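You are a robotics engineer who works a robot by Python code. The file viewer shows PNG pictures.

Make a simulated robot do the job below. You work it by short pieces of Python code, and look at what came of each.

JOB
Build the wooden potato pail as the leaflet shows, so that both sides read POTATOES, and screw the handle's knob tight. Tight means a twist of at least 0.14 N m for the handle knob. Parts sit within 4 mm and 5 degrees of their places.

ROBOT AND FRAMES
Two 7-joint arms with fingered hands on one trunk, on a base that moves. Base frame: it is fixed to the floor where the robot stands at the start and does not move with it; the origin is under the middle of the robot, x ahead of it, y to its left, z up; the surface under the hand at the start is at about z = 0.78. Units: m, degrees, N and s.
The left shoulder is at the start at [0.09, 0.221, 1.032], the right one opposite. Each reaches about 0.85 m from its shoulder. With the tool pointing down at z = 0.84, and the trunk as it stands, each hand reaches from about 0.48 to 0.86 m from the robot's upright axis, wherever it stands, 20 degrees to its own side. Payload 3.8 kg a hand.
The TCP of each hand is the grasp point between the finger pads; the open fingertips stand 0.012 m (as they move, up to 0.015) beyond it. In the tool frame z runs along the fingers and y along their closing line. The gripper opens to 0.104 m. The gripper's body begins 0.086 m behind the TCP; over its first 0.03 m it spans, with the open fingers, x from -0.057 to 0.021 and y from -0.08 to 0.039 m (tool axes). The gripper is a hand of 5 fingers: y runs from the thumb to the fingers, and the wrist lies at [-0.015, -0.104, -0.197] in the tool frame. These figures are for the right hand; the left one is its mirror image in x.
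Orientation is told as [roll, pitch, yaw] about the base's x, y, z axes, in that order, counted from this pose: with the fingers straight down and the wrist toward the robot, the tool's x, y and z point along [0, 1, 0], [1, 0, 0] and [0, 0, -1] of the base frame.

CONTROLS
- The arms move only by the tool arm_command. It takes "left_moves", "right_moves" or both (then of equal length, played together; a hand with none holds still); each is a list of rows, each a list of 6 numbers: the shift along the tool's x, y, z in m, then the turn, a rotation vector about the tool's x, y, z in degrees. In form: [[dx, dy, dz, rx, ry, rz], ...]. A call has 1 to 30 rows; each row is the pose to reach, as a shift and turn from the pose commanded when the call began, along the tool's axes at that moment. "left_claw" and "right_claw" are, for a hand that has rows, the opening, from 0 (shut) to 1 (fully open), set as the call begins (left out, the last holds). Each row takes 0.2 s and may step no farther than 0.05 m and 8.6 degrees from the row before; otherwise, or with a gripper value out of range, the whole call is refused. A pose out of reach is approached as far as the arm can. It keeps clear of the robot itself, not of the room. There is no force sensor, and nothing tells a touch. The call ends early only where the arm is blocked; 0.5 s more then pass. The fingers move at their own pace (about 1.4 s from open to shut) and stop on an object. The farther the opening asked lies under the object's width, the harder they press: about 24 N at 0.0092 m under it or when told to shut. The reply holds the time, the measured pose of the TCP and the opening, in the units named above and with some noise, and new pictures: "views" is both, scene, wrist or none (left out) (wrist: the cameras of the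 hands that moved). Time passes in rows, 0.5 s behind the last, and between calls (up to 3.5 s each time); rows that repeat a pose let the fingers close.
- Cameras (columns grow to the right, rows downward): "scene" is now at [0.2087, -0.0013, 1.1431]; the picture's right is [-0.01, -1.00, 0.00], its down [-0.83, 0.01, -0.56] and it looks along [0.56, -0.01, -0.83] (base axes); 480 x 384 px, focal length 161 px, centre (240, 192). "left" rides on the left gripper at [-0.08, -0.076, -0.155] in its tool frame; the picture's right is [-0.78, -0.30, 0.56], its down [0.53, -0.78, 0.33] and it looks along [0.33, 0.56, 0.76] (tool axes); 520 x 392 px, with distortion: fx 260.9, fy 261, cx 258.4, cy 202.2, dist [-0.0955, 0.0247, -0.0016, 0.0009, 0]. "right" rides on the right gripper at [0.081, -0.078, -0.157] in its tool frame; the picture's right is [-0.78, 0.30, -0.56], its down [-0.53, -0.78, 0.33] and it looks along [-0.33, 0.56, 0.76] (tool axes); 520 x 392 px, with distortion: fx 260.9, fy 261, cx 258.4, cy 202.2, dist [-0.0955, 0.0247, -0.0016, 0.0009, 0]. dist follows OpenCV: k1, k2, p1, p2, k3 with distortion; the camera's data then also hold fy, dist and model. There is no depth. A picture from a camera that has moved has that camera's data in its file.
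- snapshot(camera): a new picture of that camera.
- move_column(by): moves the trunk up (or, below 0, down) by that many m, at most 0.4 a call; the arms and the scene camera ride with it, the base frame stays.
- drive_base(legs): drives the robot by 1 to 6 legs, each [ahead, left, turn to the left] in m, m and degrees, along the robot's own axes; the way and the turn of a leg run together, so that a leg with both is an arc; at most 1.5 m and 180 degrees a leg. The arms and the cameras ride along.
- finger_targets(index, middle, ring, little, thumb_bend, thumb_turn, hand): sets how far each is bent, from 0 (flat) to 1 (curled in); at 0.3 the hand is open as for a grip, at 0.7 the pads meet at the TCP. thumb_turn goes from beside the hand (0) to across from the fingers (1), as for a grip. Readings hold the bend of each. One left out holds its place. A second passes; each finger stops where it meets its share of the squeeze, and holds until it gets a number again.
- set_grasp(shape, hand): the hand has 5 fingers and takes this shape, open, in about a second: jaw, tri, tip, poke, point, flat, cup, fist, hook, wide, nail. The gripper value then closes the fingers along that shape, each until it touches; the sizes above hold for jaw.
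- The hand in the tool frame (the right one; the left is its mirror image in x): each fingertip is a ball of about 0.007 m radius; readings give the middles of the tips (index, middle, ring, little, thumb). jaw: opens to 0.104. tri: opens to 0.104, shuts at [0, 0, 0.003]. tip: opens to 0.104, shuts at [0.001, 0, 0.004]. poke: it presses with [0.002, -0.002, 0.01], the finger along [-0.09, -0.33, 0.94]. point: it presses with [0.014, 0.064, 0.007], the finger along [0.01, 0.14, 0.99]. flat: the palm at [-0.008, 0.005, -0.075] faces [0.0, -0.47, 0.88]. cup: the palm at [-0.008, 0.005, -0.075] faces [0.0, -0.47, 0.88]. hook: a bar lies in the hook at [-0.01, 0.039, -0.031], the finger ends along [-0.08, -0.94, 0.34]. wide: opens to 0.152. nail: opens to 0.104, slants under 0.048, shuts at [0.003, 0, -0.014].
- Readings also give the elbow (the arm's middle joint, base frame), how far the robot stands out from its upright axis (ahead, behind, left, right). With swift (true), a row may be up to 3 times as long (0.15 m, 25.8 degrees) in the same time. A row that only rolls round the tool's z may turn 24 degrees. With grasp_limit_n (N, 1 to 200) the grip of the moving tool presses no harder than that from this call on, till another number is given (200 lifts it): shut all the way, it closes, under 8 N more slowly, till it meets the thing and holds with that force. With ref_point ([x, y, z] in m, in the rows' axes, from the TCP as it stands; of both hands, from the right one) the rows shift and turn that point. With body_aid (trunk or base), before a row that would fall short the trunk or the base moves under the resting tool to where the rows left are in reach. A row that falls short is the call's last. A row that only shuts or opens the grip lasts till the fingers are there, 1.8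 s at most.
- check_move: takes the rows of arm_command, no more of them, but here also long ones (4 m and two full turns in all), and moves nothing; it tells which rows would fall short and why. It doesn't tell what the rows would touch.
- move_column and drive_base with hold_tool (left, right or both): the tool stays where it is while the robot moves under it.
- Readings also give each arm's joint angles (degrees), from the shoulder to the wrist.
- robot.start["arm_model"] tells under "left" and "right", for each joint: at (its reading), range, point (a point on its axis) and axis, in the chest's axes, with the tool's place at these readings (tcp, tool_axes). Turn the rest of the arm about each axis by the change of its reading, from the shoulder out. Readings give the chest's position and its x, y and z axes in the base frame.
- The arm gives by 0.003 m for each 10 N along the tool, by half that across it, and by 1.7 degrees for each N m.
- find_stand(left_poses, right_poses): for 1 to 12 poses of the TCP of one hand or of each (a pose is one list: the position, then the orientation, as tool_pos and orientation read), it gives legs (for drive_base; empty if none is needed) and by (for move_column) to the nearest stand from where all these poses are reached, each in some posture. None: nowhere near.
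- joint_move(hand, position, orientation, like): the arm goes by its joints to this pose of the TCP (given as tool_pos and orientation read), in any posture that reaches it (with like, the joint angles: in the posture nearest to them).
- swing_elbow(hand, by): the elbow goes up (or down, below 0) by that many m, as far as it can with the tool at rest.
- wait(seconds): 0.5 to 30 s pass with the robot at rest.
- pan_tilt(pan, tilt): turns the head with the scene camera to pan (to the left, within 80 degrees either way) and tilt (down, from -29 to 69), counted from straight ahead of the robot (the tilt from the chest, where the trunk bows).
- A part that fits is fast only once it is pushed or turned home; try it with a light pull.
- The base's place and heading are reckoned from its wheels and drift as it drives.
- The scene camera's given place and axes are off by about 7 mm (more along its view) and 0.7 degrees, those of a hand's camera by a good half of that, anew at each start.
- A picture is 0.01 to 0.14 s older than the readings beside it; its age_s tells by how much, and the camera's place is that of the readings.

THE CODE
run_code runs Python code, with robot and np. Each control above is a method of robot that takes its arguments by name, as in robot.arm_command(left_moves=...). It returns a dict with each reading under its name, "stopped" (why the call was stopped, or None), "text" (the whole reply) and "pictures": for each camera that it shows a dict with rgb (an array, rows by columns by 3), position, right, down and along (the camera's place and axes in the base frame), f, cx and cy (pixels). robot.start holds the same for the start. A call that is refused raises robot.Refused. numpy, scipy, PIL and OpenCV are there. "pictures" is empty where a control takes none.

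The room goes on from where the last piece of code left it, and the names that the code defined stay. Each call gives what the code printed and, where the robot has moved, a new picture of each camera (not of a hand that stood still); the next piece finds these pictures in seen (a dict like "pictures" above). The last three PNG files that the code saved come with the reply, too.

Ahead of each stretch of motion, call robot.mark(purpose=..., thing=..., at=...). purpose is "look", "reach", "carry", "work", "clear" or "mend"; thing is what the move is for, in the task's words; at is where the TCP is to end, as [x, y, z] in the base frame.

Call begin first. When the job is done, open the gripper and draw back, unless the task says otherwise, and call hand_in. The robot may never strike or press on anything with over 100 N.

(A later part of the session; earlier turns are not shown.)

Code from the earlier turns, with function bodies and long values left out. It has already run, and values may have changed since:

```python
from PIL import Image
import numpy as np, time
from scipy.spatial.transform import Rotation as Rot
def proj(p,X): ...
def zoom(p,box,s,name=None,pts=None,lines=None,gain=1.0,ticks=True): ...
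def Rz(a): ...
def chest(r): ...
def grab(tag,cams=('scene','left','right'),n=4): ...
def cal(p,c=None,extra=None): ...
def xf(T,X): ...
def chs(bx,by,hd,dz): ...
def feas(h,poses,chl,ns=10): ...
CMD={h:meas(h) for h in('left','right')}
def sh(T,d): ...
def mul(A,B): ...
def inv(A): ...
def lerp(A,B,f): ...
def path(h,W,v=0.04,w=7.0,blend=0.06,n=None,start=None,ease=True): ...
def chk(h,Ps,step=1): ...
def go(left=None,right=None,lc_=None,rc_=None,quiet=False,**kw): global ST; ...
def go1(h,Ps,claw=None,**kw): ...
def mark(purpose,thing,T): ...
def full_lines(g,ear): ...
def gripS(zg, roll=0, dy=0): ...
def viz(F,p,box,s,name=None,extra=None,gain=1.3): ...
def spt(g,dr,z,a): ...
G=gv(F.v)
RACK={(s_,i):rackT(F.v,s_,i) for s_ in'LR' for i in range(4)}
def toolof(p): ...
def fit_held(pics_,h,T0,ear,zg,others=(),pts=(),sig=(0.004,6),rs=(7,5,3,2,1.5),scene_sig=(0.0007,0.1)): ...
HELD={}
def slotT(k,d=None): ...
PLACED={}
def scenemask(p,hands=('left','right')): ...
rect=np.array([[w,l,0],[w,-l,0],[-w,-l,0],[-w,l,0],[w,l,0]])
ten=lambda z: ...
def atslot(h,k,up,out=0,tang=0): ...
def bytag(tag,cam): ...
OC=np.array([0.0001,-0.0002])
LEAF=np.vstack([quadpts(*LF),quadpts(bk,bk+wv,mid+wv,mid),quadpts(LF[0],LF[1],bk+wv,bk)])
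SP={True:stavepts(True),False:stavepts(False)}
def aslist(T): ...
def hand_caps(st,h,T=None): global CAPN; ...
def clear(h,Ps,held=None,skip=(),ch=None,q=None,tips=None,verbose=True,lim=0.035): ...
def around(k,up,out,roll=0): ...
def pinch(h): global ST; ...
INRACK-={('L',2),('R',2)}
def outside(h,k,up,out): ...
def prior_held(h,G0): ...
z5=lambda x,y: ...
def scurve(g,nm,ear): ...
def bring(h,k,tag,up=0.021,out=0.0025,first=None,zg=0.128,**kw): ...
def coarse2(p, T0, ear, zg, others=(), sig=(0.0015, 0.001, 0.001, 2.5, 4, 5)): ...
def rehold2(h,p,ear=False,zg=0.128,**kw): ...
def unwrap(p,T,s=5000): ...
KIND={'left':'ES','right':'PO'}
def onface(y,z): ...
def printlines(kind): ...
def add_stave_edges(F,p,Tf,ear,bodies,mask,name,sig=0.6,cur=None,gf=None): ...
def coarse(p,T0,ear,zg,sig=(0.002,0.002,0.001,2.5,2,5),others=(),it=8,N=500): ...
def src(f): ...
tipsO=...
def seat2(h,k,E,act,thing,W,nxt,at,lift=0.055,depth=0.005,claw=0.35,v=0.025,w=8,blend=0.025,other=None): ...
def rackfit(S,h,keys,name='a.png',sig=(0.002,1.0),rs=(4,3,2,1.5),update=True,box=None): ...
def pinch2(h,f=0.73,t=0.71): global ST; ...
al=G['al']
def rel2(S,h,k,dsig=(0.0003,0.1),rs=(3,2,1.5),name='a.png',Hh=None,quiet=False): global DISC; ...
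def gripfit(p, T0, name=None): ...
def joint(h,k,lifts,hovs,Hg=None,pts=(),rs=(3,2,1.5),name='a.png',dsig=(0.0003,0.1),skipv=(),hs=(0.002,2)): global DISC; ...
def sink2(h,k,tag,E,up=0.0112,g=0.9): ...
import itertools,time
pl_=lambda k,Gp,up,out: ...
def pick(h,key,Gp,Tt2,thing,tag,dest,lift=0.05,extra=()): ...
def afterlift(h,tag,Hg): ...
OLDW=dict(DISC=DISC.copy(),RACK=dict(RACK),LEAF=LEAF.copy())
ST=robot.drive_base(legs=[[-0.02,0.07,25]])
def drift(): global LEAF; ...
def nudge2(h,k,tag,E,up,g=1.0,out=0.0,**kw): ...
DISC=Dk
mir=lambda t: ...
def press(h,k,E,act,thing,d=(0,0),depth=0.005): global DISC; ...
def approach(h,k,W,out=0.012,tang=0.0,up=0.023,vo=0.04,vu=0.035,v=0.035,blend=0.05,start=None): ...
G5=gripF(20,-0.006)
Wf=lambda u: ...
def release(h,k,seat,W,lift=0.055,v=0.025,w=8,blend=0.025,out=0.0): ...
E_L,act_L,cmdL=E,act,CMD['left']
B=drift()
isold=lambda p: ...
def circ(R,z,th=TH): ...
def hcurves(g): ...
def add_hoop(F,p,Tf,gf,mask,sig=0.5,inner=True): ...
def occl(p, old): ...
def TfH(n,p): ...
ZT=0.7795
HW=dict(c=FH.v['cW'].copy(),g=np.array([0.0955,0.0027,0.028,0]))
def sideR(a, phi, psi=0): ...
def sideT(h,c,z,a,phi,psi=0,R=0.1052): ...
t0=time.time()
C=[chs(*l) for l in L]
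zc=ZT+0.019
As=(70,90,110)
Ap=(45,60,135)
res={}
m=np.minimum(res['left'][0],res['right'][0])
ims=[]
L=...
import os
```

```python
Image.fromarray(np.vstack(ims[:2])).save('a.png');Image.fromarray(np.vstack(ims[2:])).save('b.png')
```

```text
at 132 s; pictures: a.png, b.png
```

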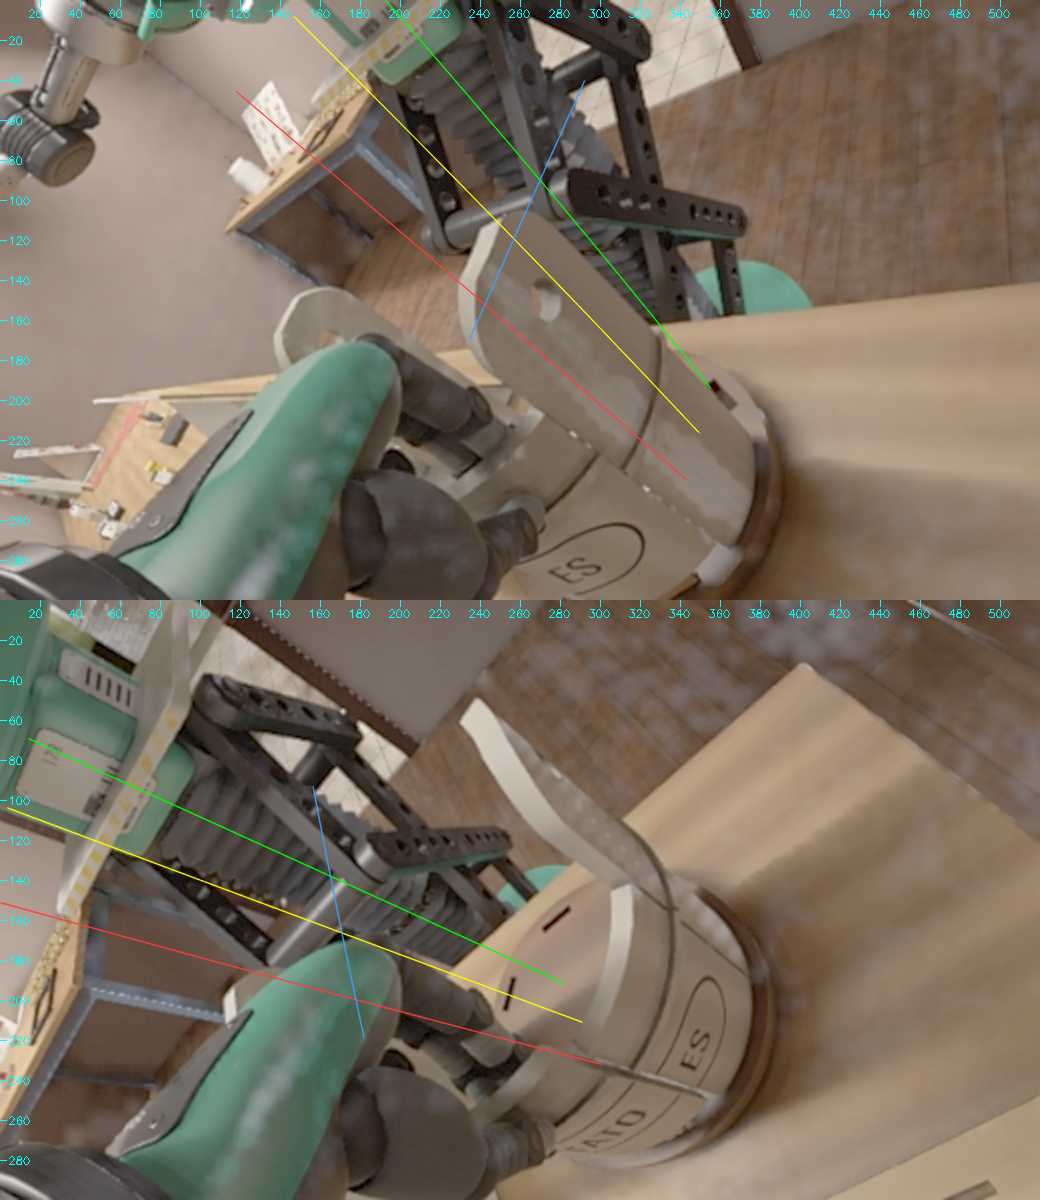

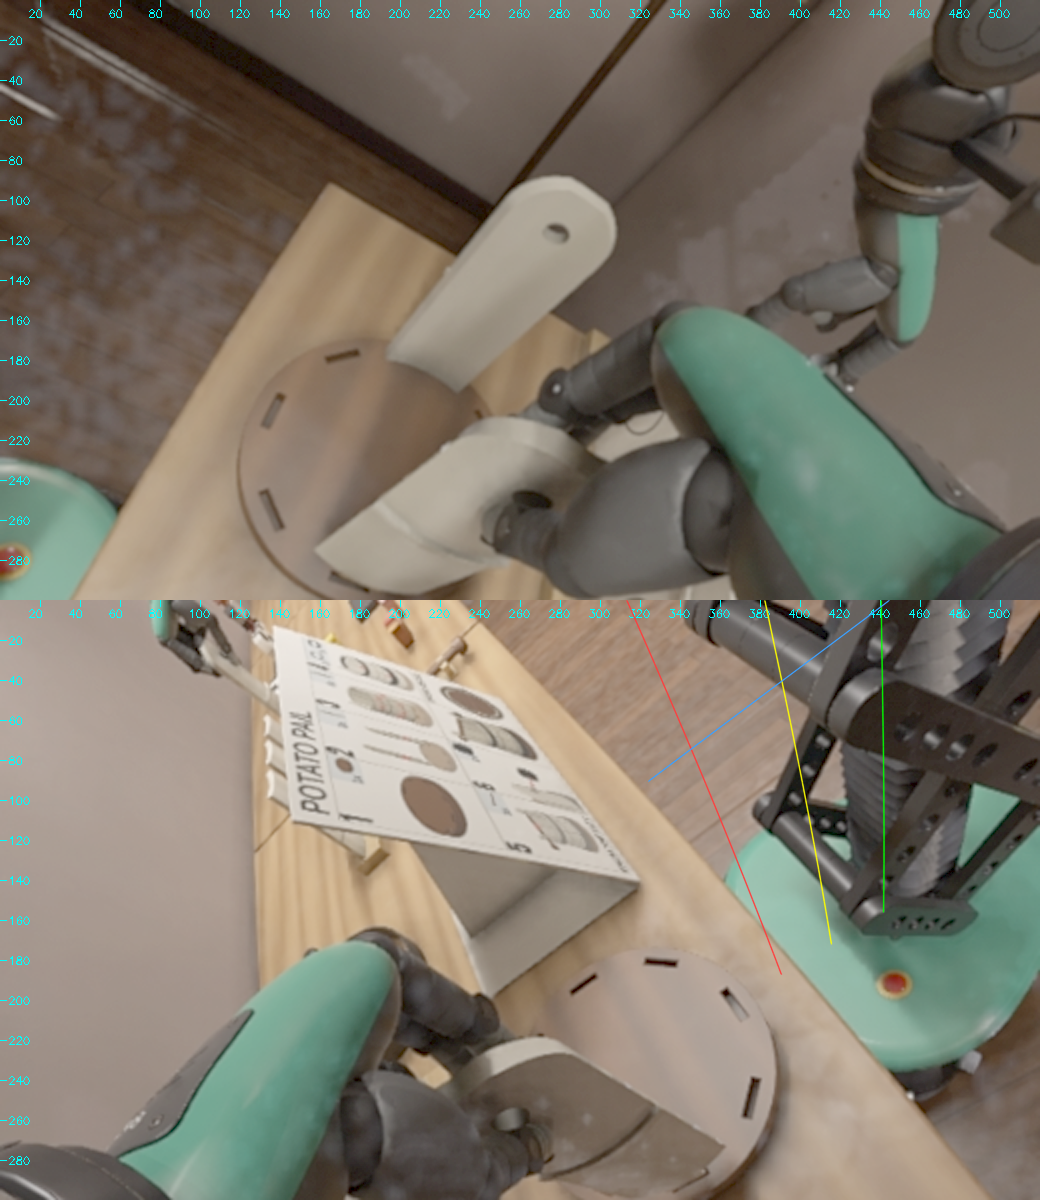

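```python
CMD['left']=cmdL
seatL,E2=press('left',3,E_L,act_L,'PO stave')
KIND['right']='ES';SR=grab('preESR',('right',));f,TtR=rackfit(SR,'right',[('R',0)],sig=(0.003,1.0),rs=(6,4,3,2,1.5),box=(90,170,330,340))
STAND=(0.045,0.03,0.0,0.15)
def carryover(T,st=STAND):
    b=ST['robot x, y, heading'];Bn=(np.array([b[0],b[1],0]),Rz(b[2]));Bs=(np.array([st[0],st[1],st[3]-0.22]),Rz(st[2]));return mul(mul(Bn,inv(Bs)),T)
WL=carryover(sideT('left',HW['c'],1.03,90,55));print(np.round(aslist(WL),3))
Wf=lambda u:[(u[0]+[-0.005,0.03,0.07],lerp(u,WL,0.2)[1]),(np.array([0.40,0.43,1.14]),lerp(u,WL,0.65)[1]),WL]
PL=release('left',3,seatL,Wf,lift=0.05,v=0.035,blend=0.03,out=0.002);b,tr=clear('left',PL,tips=tipsO,lim=0.06);print(chk('left',PL))
```

```text
in slot frame (out,tang,up) mm [0.  0.2 0.5] deg [ 0.7  0.1 -0.2] | shift in hand [ 0.8 -0.4  0.7] [ 0.1 -0.4 -0.1] | disc moved [-0.  0. -0.] -0.02 | rms 0.48 med 0.22 sd [0.5 0.9 1. ]
   placed 2 [0. 0. 0.] [-0.   0.3  0.1]   placed 6 [-0.1 -0.1 -0.2] [0.3 0.1 0.2]   placed 1 [0. 0. 0.] [ 0.1  0.9 -0.1]   placed 0 [ 0.4 -0.1  0.2] [-0.2  0.5  0.7]   placed 7 [0.  0.1 0.3] [ 0.2  0.3 -0.6]
('R', 0) [-2.6  2.1  0.3] [-0.1  0.1  0.3]
rms 0.51 tool vs cmd (array([-2.9, -0.3,  0.8]), array([0.25, 0.03, 0.11]))
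[  0.504   0.384   1.151   0.     55.    115.1  ]
left 28 rows; ik err 0.0 q end [ 94.  16. -77.  43.  97. -93. 118.] | slot2-f1 6@6, slot3-thb 9@0
every row is in reach
left fingertips at the last pose, as now bent (base frame): [[0.509, 0.388, 1.144], [0.494, 0.381, 1.144], [0.465, 0.411, 1.189], [0.452, 0.41, 1.194], [0.508, 0.375, 1.158]]
at 133 s; pictures: scene, left, b.png, a.png
```

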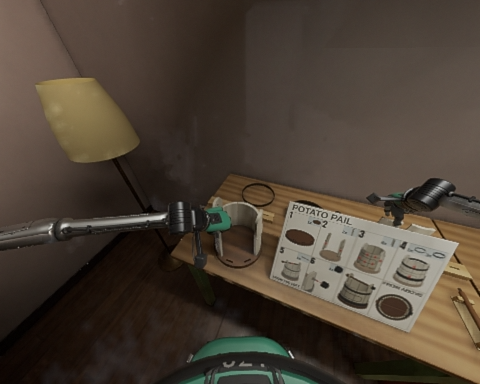

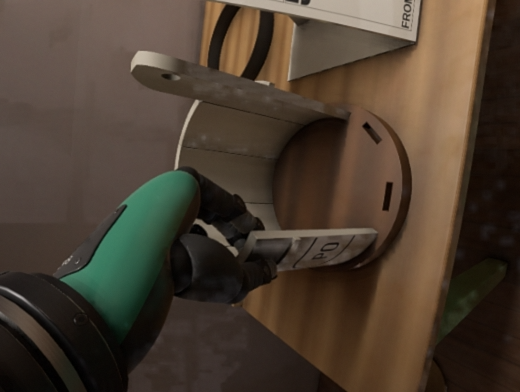

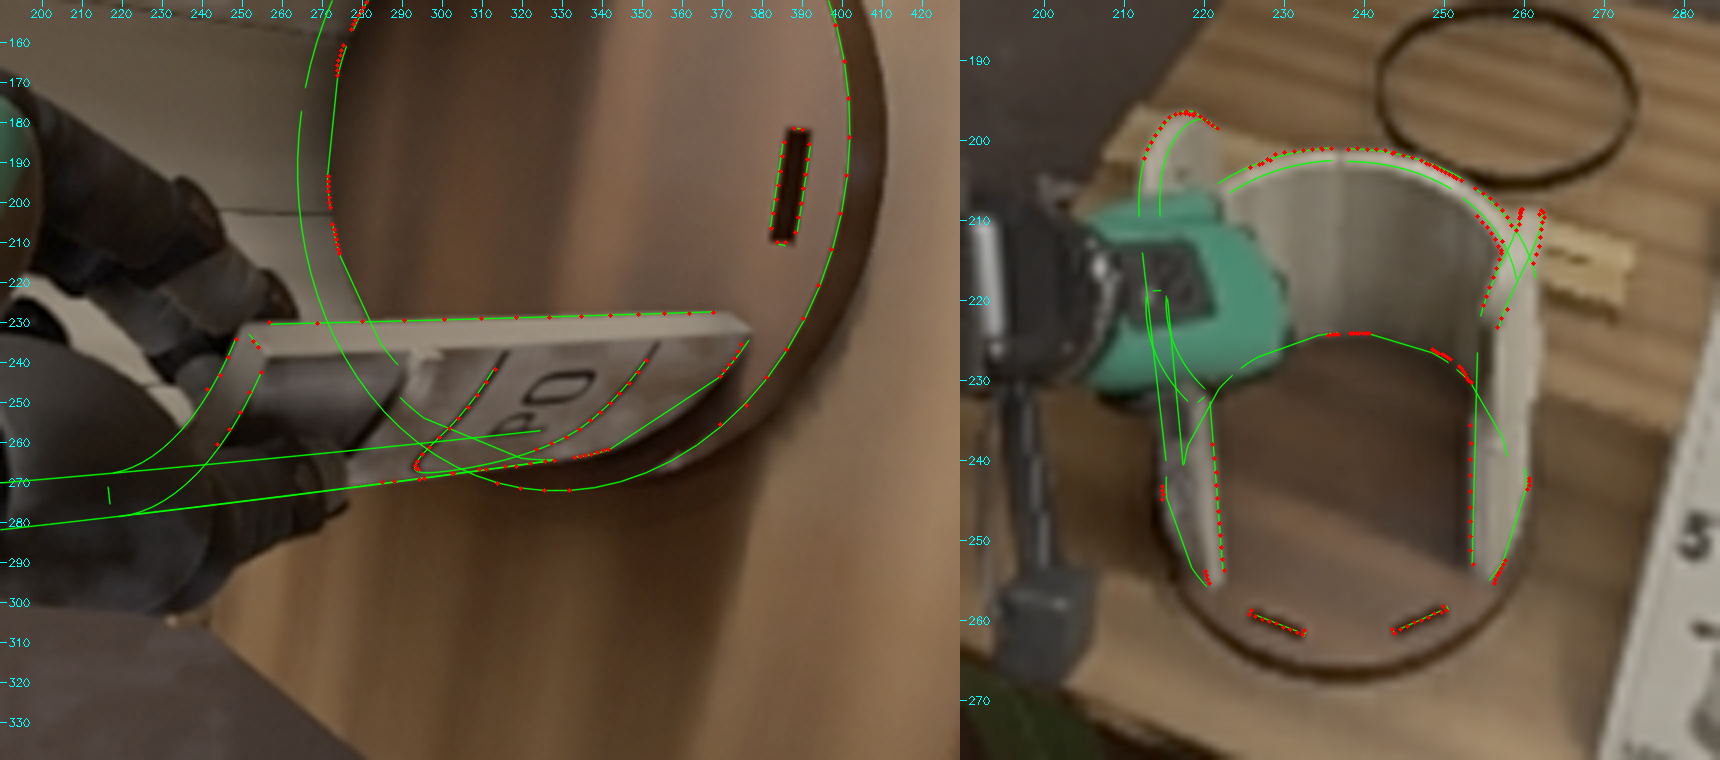

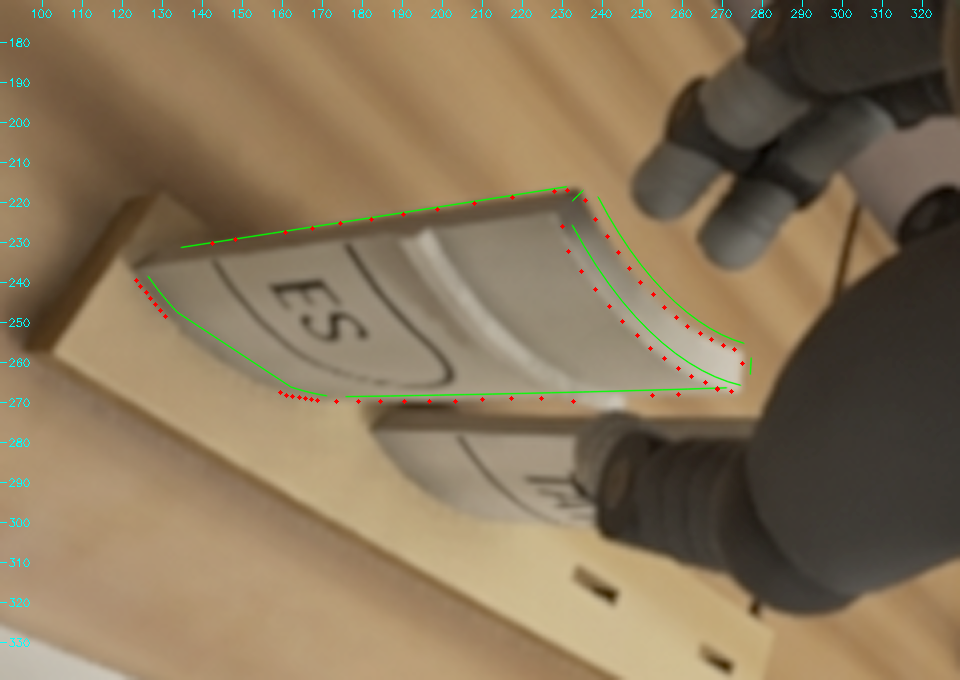

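```python
B0=drift.__globals__['OLDW'];dR=RACK['R',0][0]-mul(B,OLDW['RACK']['R',0])[0];RACK['R',1]=sh(RACK['R',1],dR);LEAF=LEAF+[dR[0]*0.7,dR[1]*0.5,0];print(dR)
h='right';g=mul(RACK['R',0],G5);CMD[h]=TtR;PR=path(h,[g],v=0.008)
mark('clear','PO stave',WL)
go(left=PL,right=[CMD[h]]*(len(PL)-len(PR))+PR,lc_=0.35)
def pick2(h,key,thing,tag,dest,lift=0.05,extra=()):
    mark('reach',thing,CMD[h]);pinch2(h)
    Sg=grab('at'+tag,(h,));Hg=gripfit(Sg[h],RACK[key]);HELD[h]=Hg;INRACK.discard(key)
    mark('carry',thing,dest);g=CMD[h];P1=path(h,[sh(g,[0,0,0.02])],v=0.006,ease=False)
    go1(h,P1+path(h,[sh(g,[0,0,lift])]+list(extra),start=P1[-1],v=0.025,ease=False))
    return Hg,afterlift(h,tag,Hg)
HgR,plR=pick2(h,('R',0),'ES stave','ESR',pl_(5,G5,0,0),lift=0.07)
```

```text
[ 0.0027 -0.002   0.0003]
t 139.5 stopped None base [-0.036, 0.0632, 25.1] chest [-0.0539, 0.0556, 1.2752]
  left [0.505, 0.3839, 1.1515] [-0.3, 54.9, 114.8] open 0.0382 err mm [ 0.7 -0.4  0.9] deg [ 0.2 -0.1 -0.1] q [93.5, 16.9, -75.4, 43.9, 96.0, -93.1, 118.3]
  right [0.6089, -0.2396, 0.9311] [-20.4, -0.1, 2.7] open 0.0364 err mm [ 2.7  1.7 -0.8] deg [-0.5 -0.1  0. ] q [49.4, 82.6, -68.9, 96.9, 37.4, -56.4, 51.3]
right [0.7, 0.7, 0.95, 0.96, 0.7, 1.0] 0.0046 [[0.0069, 0.0082, 0.0034], [-0.0113, 0.008, 0.0011], [-0.025, -0.0069, -0.0546], [-0.0362, -0.0075, -0.062], [0.001, -0.011, 0.0039]]
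t 142.7 stopped None base [-0.036, 0.0632, 25.1] chest [-0.0537, 0.0555, 1.2752]
  right [0.6072, -0.2392, 1.0031] [-20.4, -0.1, 2.7] open 0.0045 err mm [1.  2.1 1.2] deg [-0.5 -0.1  0. ] q [53.6, 87.1, -63.6, 102.2, 44.5, -63.2, 44.6]
coarse shift [13.7  0.3  1.1] rot in hand [-20.5  -7.6  -1.2]
tcp on stave: grip [ -7.5  -8.2 130.9] now [ -3.5  -3.6 131.1] [-18.   -7.9  -1. ] 1.1 [[0.0074, 0.0032, 0.0013], [-0.0083, 0.0053, 0.0017], [-0.025, -0.0069, -0.0546], [-0.0362, -0.0075, -0.062], [-0.0005, -0.0141, 0.0056]]
at 143 s; pictures: scene, right, left, a.png
```

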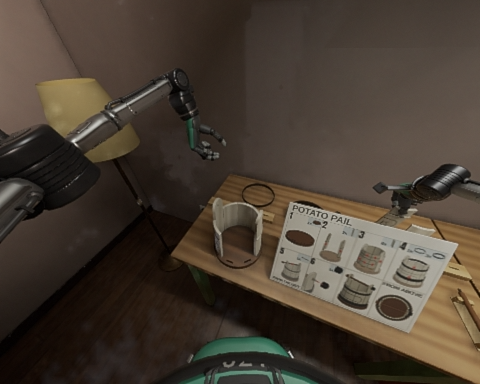

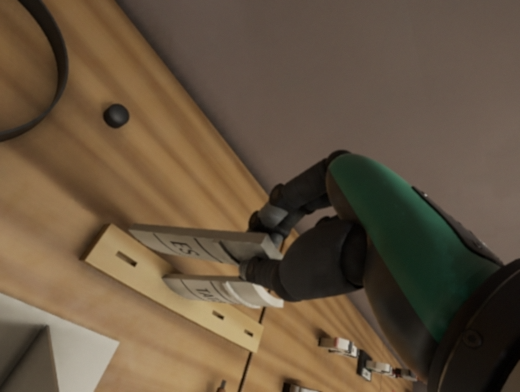

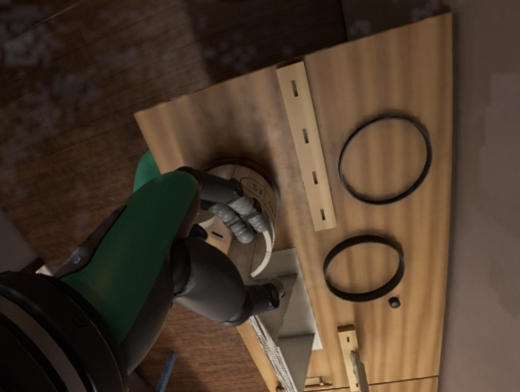

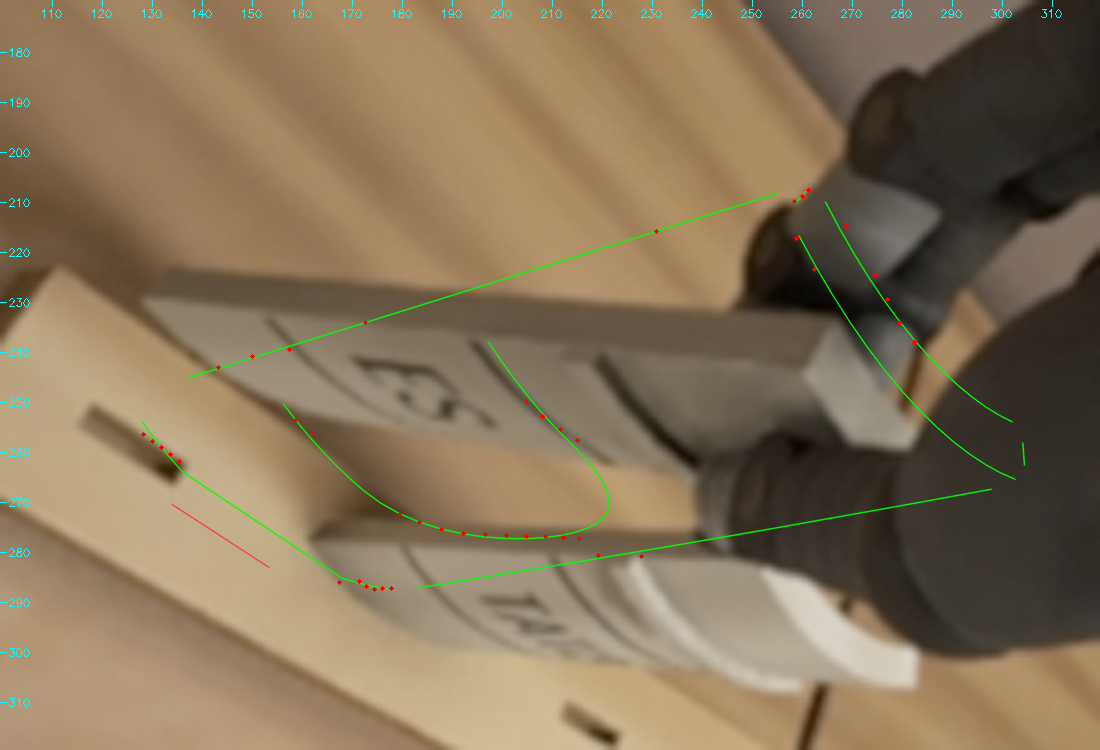

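```python
h='right';cA=[spt(G,0,G['H'],-al),spt(G,-G['th'],G['H'],-al),spt(G,0,0,-al),spt(G,-G['th'],0,-al)]
uvR=[(260,243),(268,232.5),(127.7,229.5),(134.5,222.8)];ptsR=[(plR,X,u) for X,u in zip(cA,uvR)]
T,f=fit_held([plR],h,mul(toolof(plR),HgR),False,0.131,pts=ptsR,sig=(0.002,10),rs=(3,2,1.5,1.5));HELD[h]=mul(inv(toolof(plR)),T)
D=mul(gripS(0.131),HELD[h]);print(np.round(inv(HgR)[0]*1e3,1),np.round(inv(HELD[h])[0]*1e3,1),np.round(np.degrees(Rot.from_matrix(D[1]).as_rotvec()),1),round(f.rms,2),np.round(aslist(atslot(h,5,0)),3))
Image.fromarray(viz(f,plR,(100,170,320,320),5,extra=[(xf(T,ten(-0.015)),1)])).save('a.png')
Ps=[outside(h,5,0.03,0.02),outside(h,5,0.02,0.01),outside(h,5,0.02,0),outside(h,5,-0.004,0)]
m,q=feas(h,[aslist(Ps[0]),aslist(Ps[-1])],[chest(ST)]);print(np.round(m));clear(h,Ps,None,q=q[0,0],lim=0.05);
```

```text
[ -7.5  -8.2 130.9] [-12.1  -6.9 129.6] [-25.4   8.8   9.7] 0.61 [  0.334   0.215   0.932 -26.127   6.349  36.152]
[[26. 13.]]
right 4 rows; ik err 0.0 q end [  97.   10. -120.  108. -127.   84.  -93.] | slot6-f3 10@1, slot3-f0 32@3
at 143 s; pictures: a.png
```

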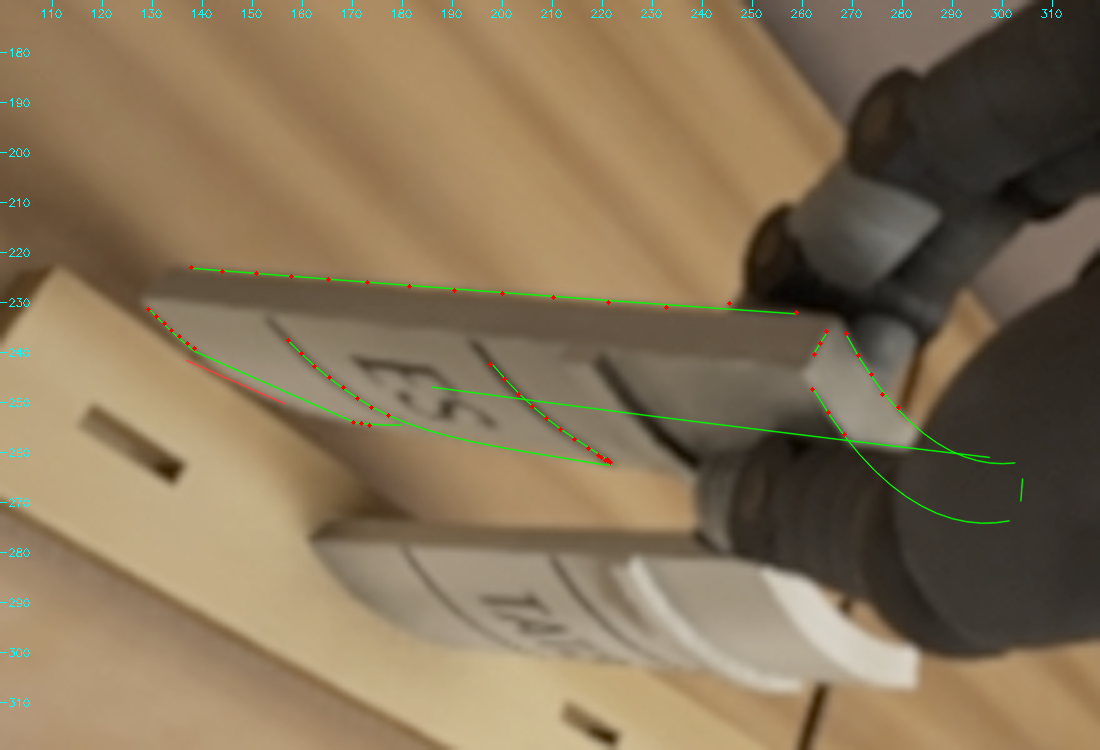

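```python
via=atslot(h,5,0.04,0.045,-0.004);c0=CMD[h]
W=[(np.array([0.60,-0.20,1.22]),lerp(c0,via,0.2)[1]),(np.array([0.44,-0.02,1.235]),lerp(c0,via,0.6)[1]),(np.array([0.335,0.125,1.09]),lerp(c0,via,0.9)[1])]
P=approach(h,5,W,out=0.012,tang=-0.003,vo=0.045,vu=0.04,v=0.04,blend=0.07);b,tr=clear(h,P,SP[False],lim=0.07);print(chk(h,P+[atslot(h,5,0.018),atslot(h,5,-0.004)]));print(np.round([t[0] for t in tr[::3]]))
```

```text
right 29 rows; ik err 0.0 q end [  91.   16. -110.  113.   48.  -94.   81.] | slot6-held 8@28, slot6-f3 11@27, rackR1-held 30@0, leaf-held 35@19, slot3-f0 47@28, leaf-thb2 66@0, slot3-held 68@28
every row is in reach
right fingertips at the last pose, as now bent (base frame): [[0.334, 0.223, 0.921], [0.345, 0.213, 0.928], [0.335, 0.218, 0.987], [0.34, 0.212, 0.998], [0.326, 0.205, 0.924]]
[[  54.   88.  -63.  103.   46.  -64.   43.]
 [  63.   87.  -55.  106.   54.  -77.   32.]
 [  73.   81.  -48.  107.   57.  -94.   24.]
 [  79.   74.  -49.  121.   60. -106.   32.]
 [  91.   63.  -62.  130.   65. -113.   46.]
 [  94.   51.  -78.  135.   62. -111.   61.]
 [  95.   35.  -94.  132.   56. -107.   75.]
 [  92.   24. -105.  124.   50. -101.   81.]
 [  92.   20. -108.  119.   50.  -97.   82.]
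 [  91.   17. -110.  114.   49.  -94.   82.]]
at 143 s; pictures: scene
```

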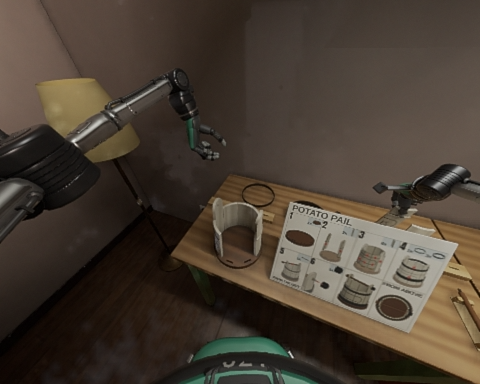

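```python
P=approach(h,5,W,out=0.014,tang=-0.003,vo=0.045,vu=0.04,up=0.024,v=0.04,blend=0.07)
mark('carry','ES stave',atslot(h,5,0));go1(h,P);print(ST[h+'_fingertips'])
S=grab('hovESR');Image.fromarray(np.hstack([zoom(plR,(110,190,300,300),5,gain=1.3),zoom(S[h],(110,190,300,300),5,gain=1.3)])).save('b.png')
CTX=dict(lifts=[plR],hovs=[S],Hg=None,pts=ptsR)
E,f=joint(h,5,**CTX,dsig=(0.001,0.3),rs=(4,3,2,1.5),hs=(0.0015,1.5))
```

```text
t 148.8 stopped None base [-0.036, 0.0632, 25.1] chest [-0.0516, 0.0557, 1.2722]
  right [0.3263, 0.2075, 0.9542] [-26.2, 6.4, 36.2] open 0.0046 err mm [ 3.6  0.6 -2.1] deg [-0.1 -0.   0.1] q [88.8, 17.3, -108.1, 113.3, 46.6, -95.4, 79.9]
[[0.0074, 0.0032, 0.0013], [-0.0083, 0.0053, 0.0017], [-0.025, -0.0069, -0.0546], [-0.0362, -0.0075, -0.062], [-0.0019, -0.0138, 0.0048]]
held change [-0.4  0.5 -0.5] [-0.6 -0.3  0.3] sd [0.2 0.7 0.7] rms 0.55 disc [0.3922 0.2676 0.8027 2.422 ]
  hovESR: (out,tang,up) [11.  -3.7 20.3] deg [-0.6 -0.4  0.4] tip off [11.04 -3.65]
at 149 s; pictures: scene, right, b.png, a.png
```

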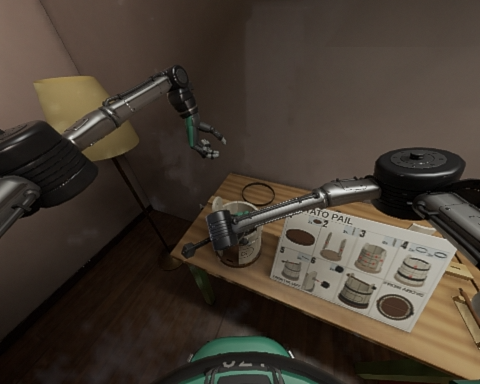

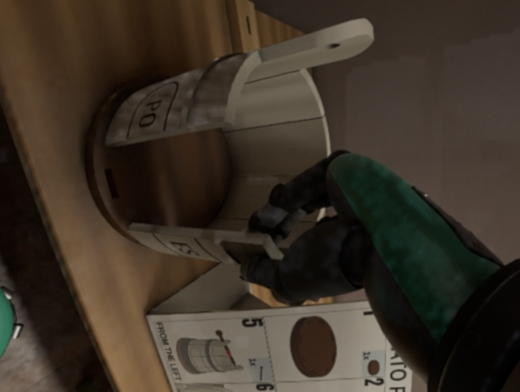

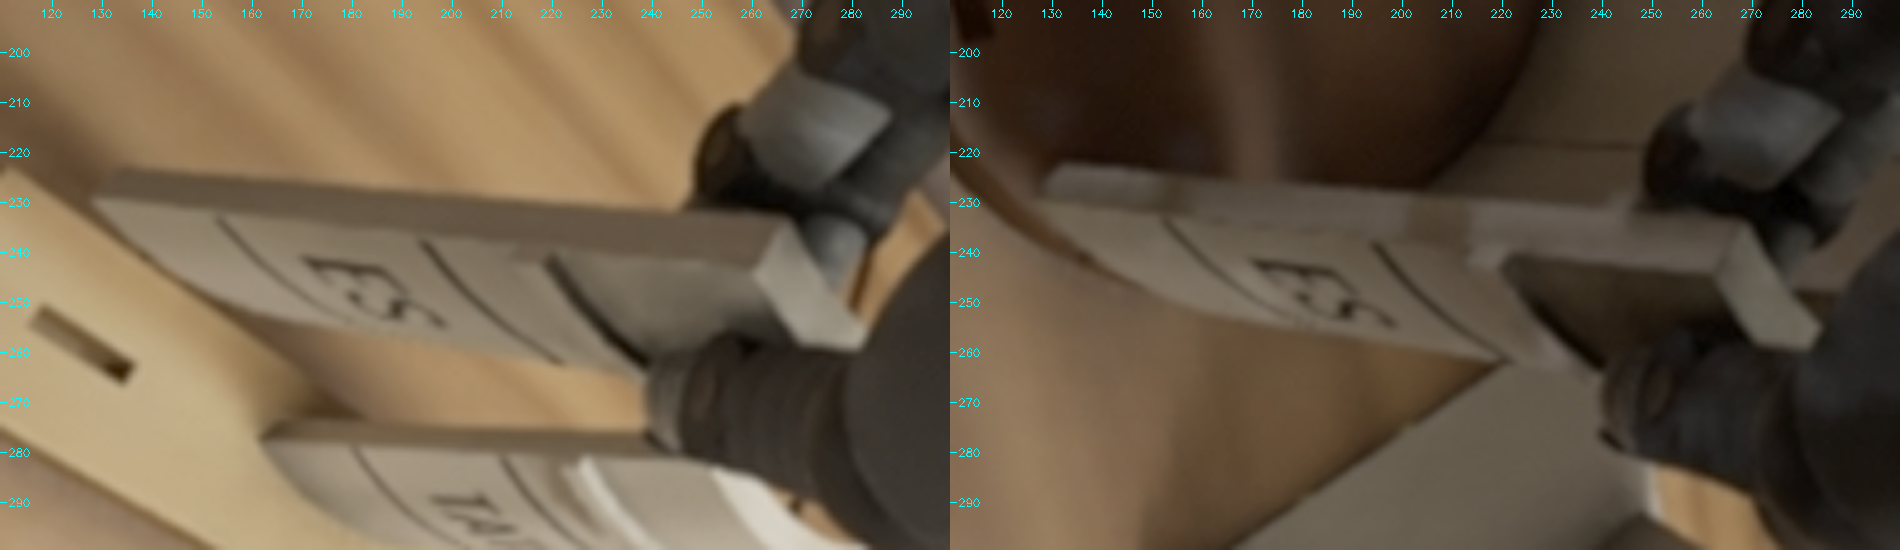

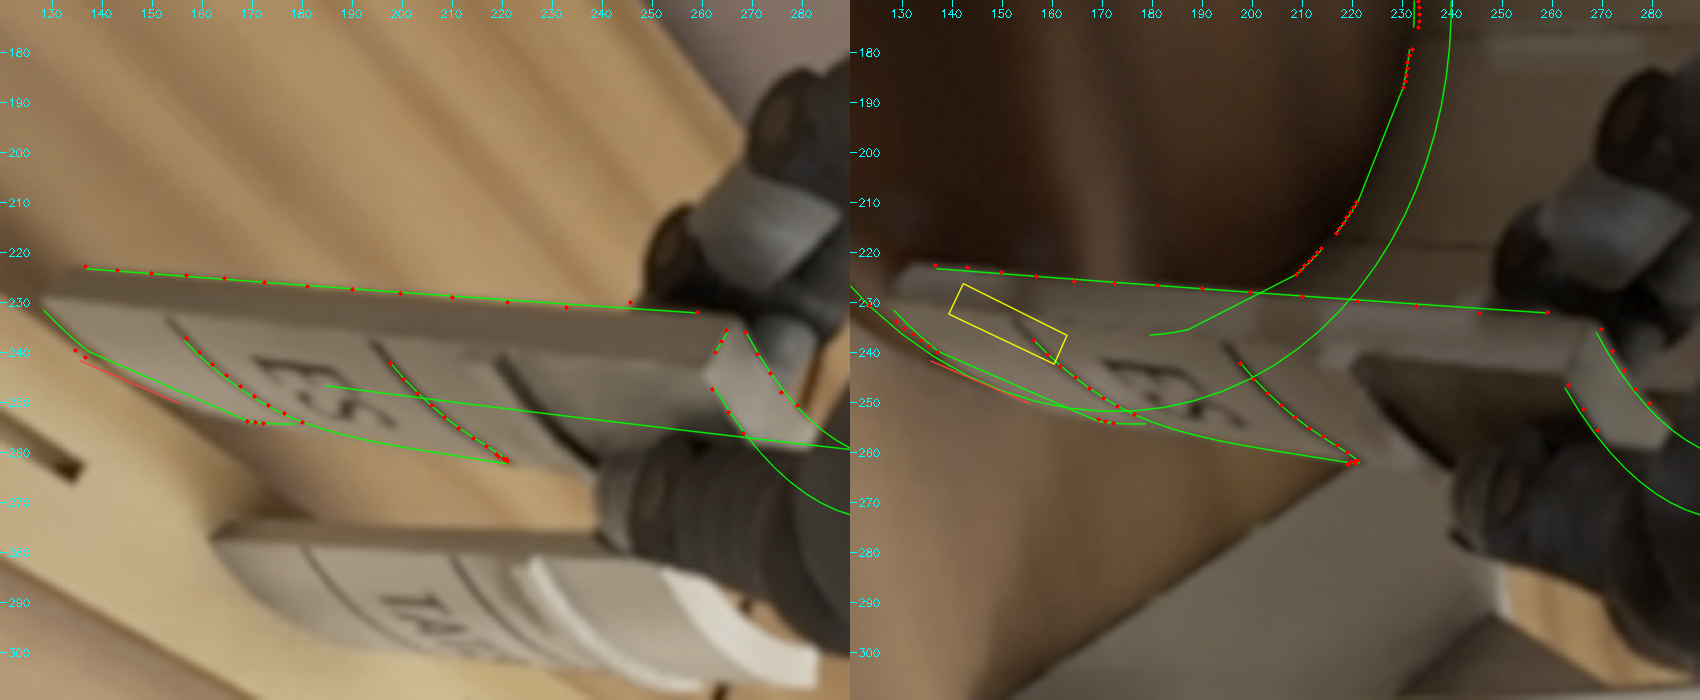

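```python
T=mul(CMD[h],HELD[h]);Ls=[(xf(T,l),2) for l in full_lines(G,False)]+[(xf(T,ten(-0.015)),1)]+[(xf(slotT(j),rect),3) for j in(4,5)]
qs=f.cam(S['scene']);ql=cal(S['left'])
Image.fromarray(np.hstack([zoom(qs,(205,215,275,280),12,gain=1.8),zoom(qs,(205,215,275,280),12,gain=1.8,lines=Ls)])).save('a.png')
Image.fromarray(np.hstack([zoom(ql,(170,150,300,300),6,gain=1.6),zoom(ql,(170,150,300,300),6,gain=1.6,lines=Ls)])).save('b.png')
Image.fromarray(viz(f,S[h],(70,30,350,300),4,gain=1.9)).save('c.png')
```

```text
at 149 s; pictures: a.png, b.png, c.png
```

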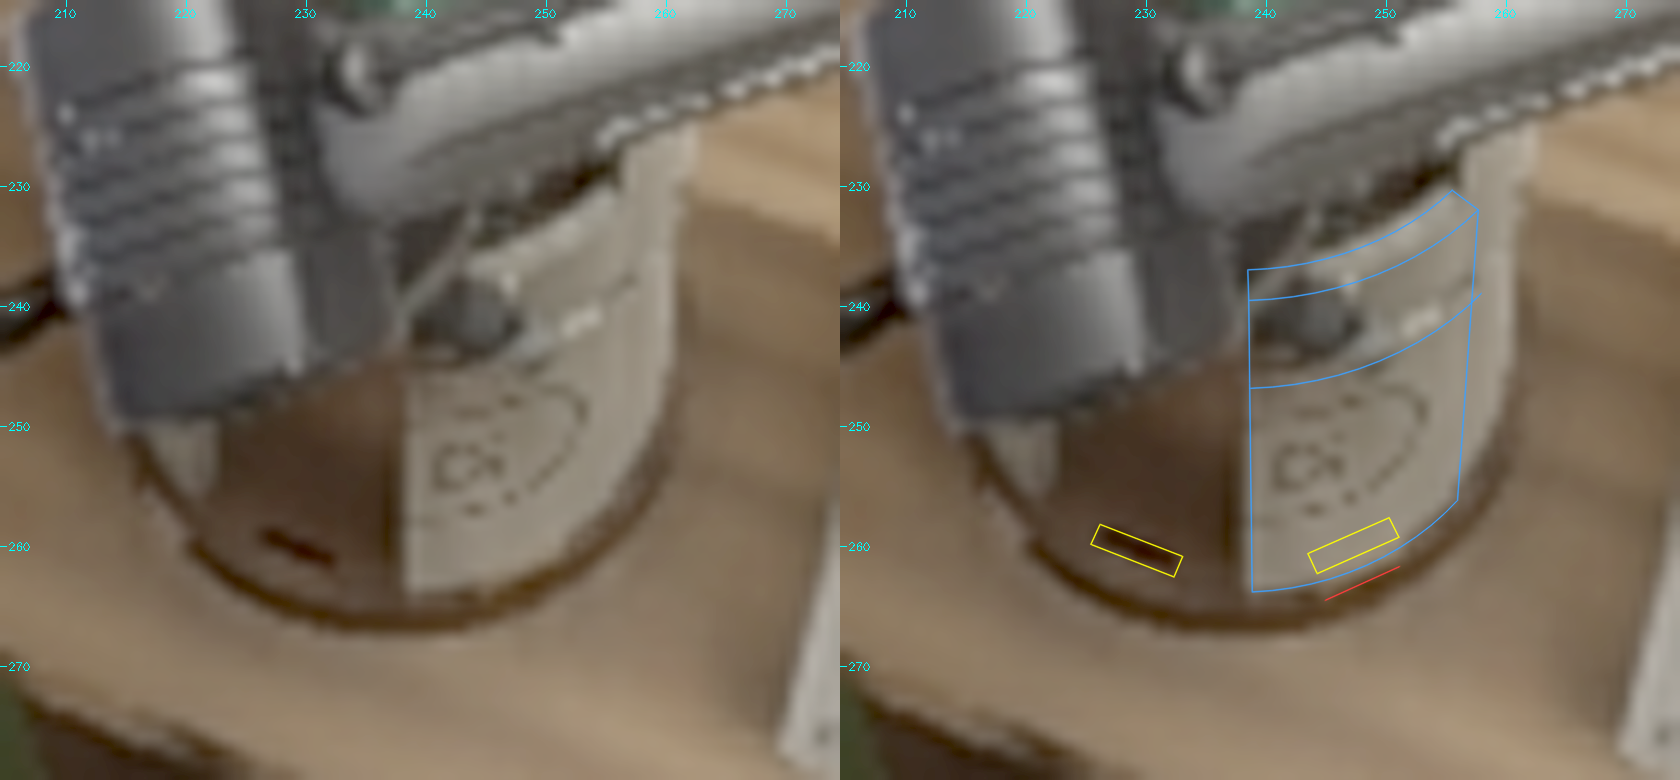

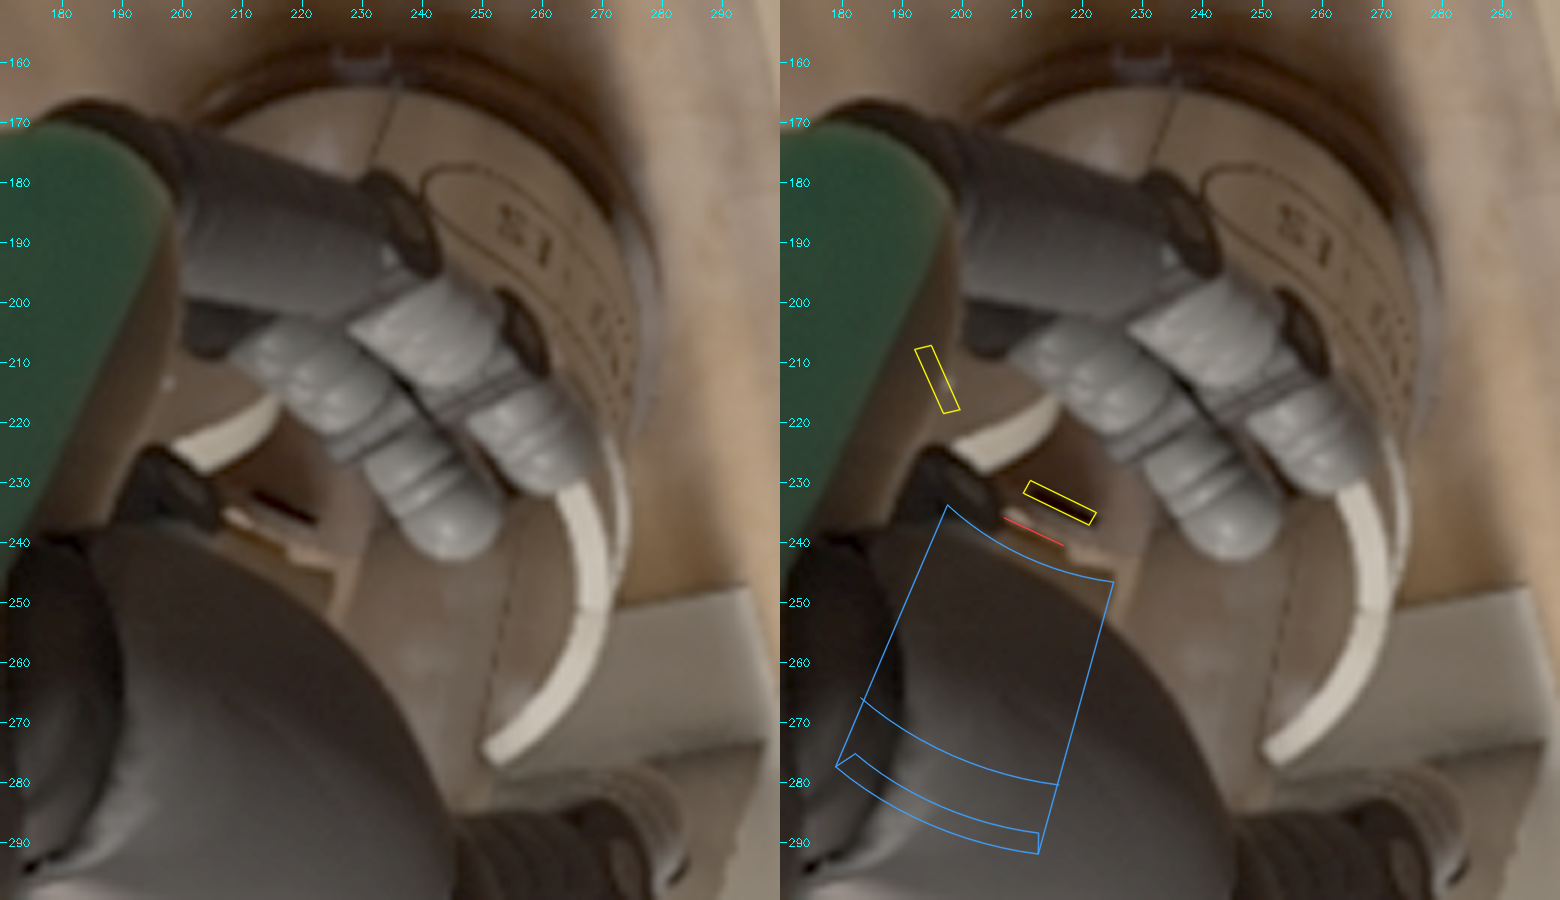

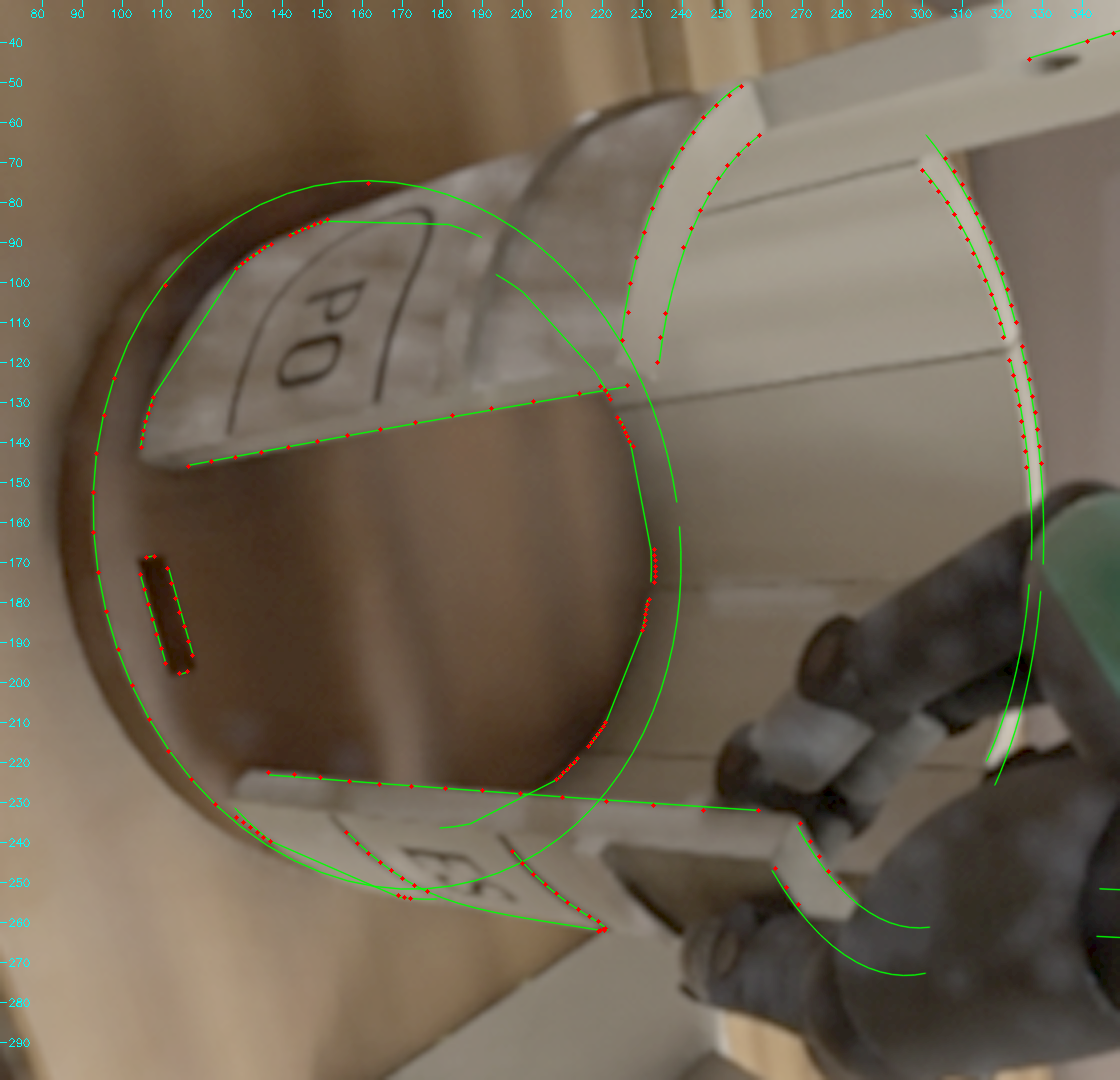

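```python
_scm=scenemask
def scenemask(p,hands=('left','right')):
    m=_scm(p,hands)
    if 'okbox' not in p:return m
    x0,y0,x1,y1=p['okbox'];return lambda uv:m(uv)|((uv[:,0]>x0)&(uv[:,0]<x1)&(uv[:,1]>y0)&(uv[:,1]<y1))
_ase3=add_stave_edges
def add_stave_edges(F,p,Tf,ear,bodies,mask,name,sig=0.6,cur=None,gf=None):
    _ase3(F,p,Tf,ear,bodies,mask,name,sig,cur,gf)
    if name in('held','') and p['cam']!='scene' and not ear:
        q=F.cam(p);c=xf(inv(Tf(F.v)),q['position'])+[G['Rs'],0,0];Rr=G['Ro']-G['k']*c[2];rho=np.hypot(c[0],c[1])
        if rho>Rr:
            for s_ in(1,-1):
                a=np.degrees(np.arctan2(c[1],c[0])+s_*np.arccos(Rr/rho))
                if abs(a)<G['al']-1.5:
                    X=spt(G,0,np.linspace(0.005,0.1,14),a);F.edge(p,(lambda X:lambda v:xf(Tf(v),X))(X),0.6,'sil',mask=mask,thr=3)
S['scene']['okbox']=(222,247,264,270)
uv2=[(261,243.5),(269,232.8),(127.7,229.3),(133.5,222.2)]
CTX=dict(lifts=[],hovs=[S],Hg=None,pts=[(S[h],X,u) for X,u in zip(cA,uv2)])
E,f=joint(h,5,**CTX,dsig=(0.001,0.3),rs=(3,2,1.5),hs=(0.0015,1.5),name=None)
tgt=atslot(h,5,0.0188,OC[0]+0.0006,OC[1]);go1(h,path(h,[tgt],v=0.004,w=2,ease=False),quiet=True)
def measure5(tag,k=5,box=(222,247,264,270),**kw):
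    S=grab(tag);S['scene']['okbox']=box;CTX['hovs']=CTX['hovs'][-2:]+[S]
    E,f=joint(h,k,**CTX,dsig=(0.001,0.3),hs=(0.001,1.0),**kw)
    T=mul(CMD[h],HELD[h]);Ls=[(xf(T,l),2) for l in full_lines(G,False)]+[(xf(T,ten(-0.015)),1)]+[(xf(slotT(j),rect),3) for j in range(8) if j not in PLACED]
    qs=f.cam(S['scene']);ql=cal(S['left']);c=proj(ql,slotT(k)[0]);b=(c[0]-18,c[1]-14,c[0]+18,c[1]+14);c=proj(qs,slotT(k)[0]);b2=(c[0]-18,c[1]-14,c[0]+18,c[1]+14)
    Image.fromarray(np.vstack([np.hstack([zoom(q,bb,18,gain=1.8),zoom(q,bb,18,gain=1.8,lines=Ls)]) for q,bb in((ql,b),(qs,b2))])).save('b.png');return E,S
E,S=measure5('hovESR2');print(ST[h+'_fingertips'])
```

```text
held change [ 0.1 -0.2  0.7] [-0.4  0.   0.2] sd [0.2 0.8 0.7] rms 0.44 disc [0.3922 0.2672 0.8028 2.3429]
  hovESR: (out,tang,up) [11.1 -4.9 21.1] deg [-1.1 -0.4  0.7] tip off [11.07 -4.95]
held change [ 0.1 -0.3  0.3] [0.  0.  0.1] sd [0.2 0.6 0.5] rms 0.42 disc [0.3922 0.2667 0.8028 2.3525]
  hovESR: (out,tang,up) [11.1 -5.3 21.7] deg [-1.1 -0.4  0.8] tip off [11.06 -5.34]
  hovESR2: (out,tang,up) [ 0.3  0.  18.8] deg [0.4 0.  0.3] tip off [0.23 0.31]
[[0.0074, 0.0032, 0.0013], [-0.0083, 0.0053, 0.0017], [-0.025, -0.0069, -0.0546], [-0.0362, -0.0075, -0.062], [-0.0019, -0.0138, 0.0048]]
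at 150 s; pictures: scene, right, a.png, b.png
```

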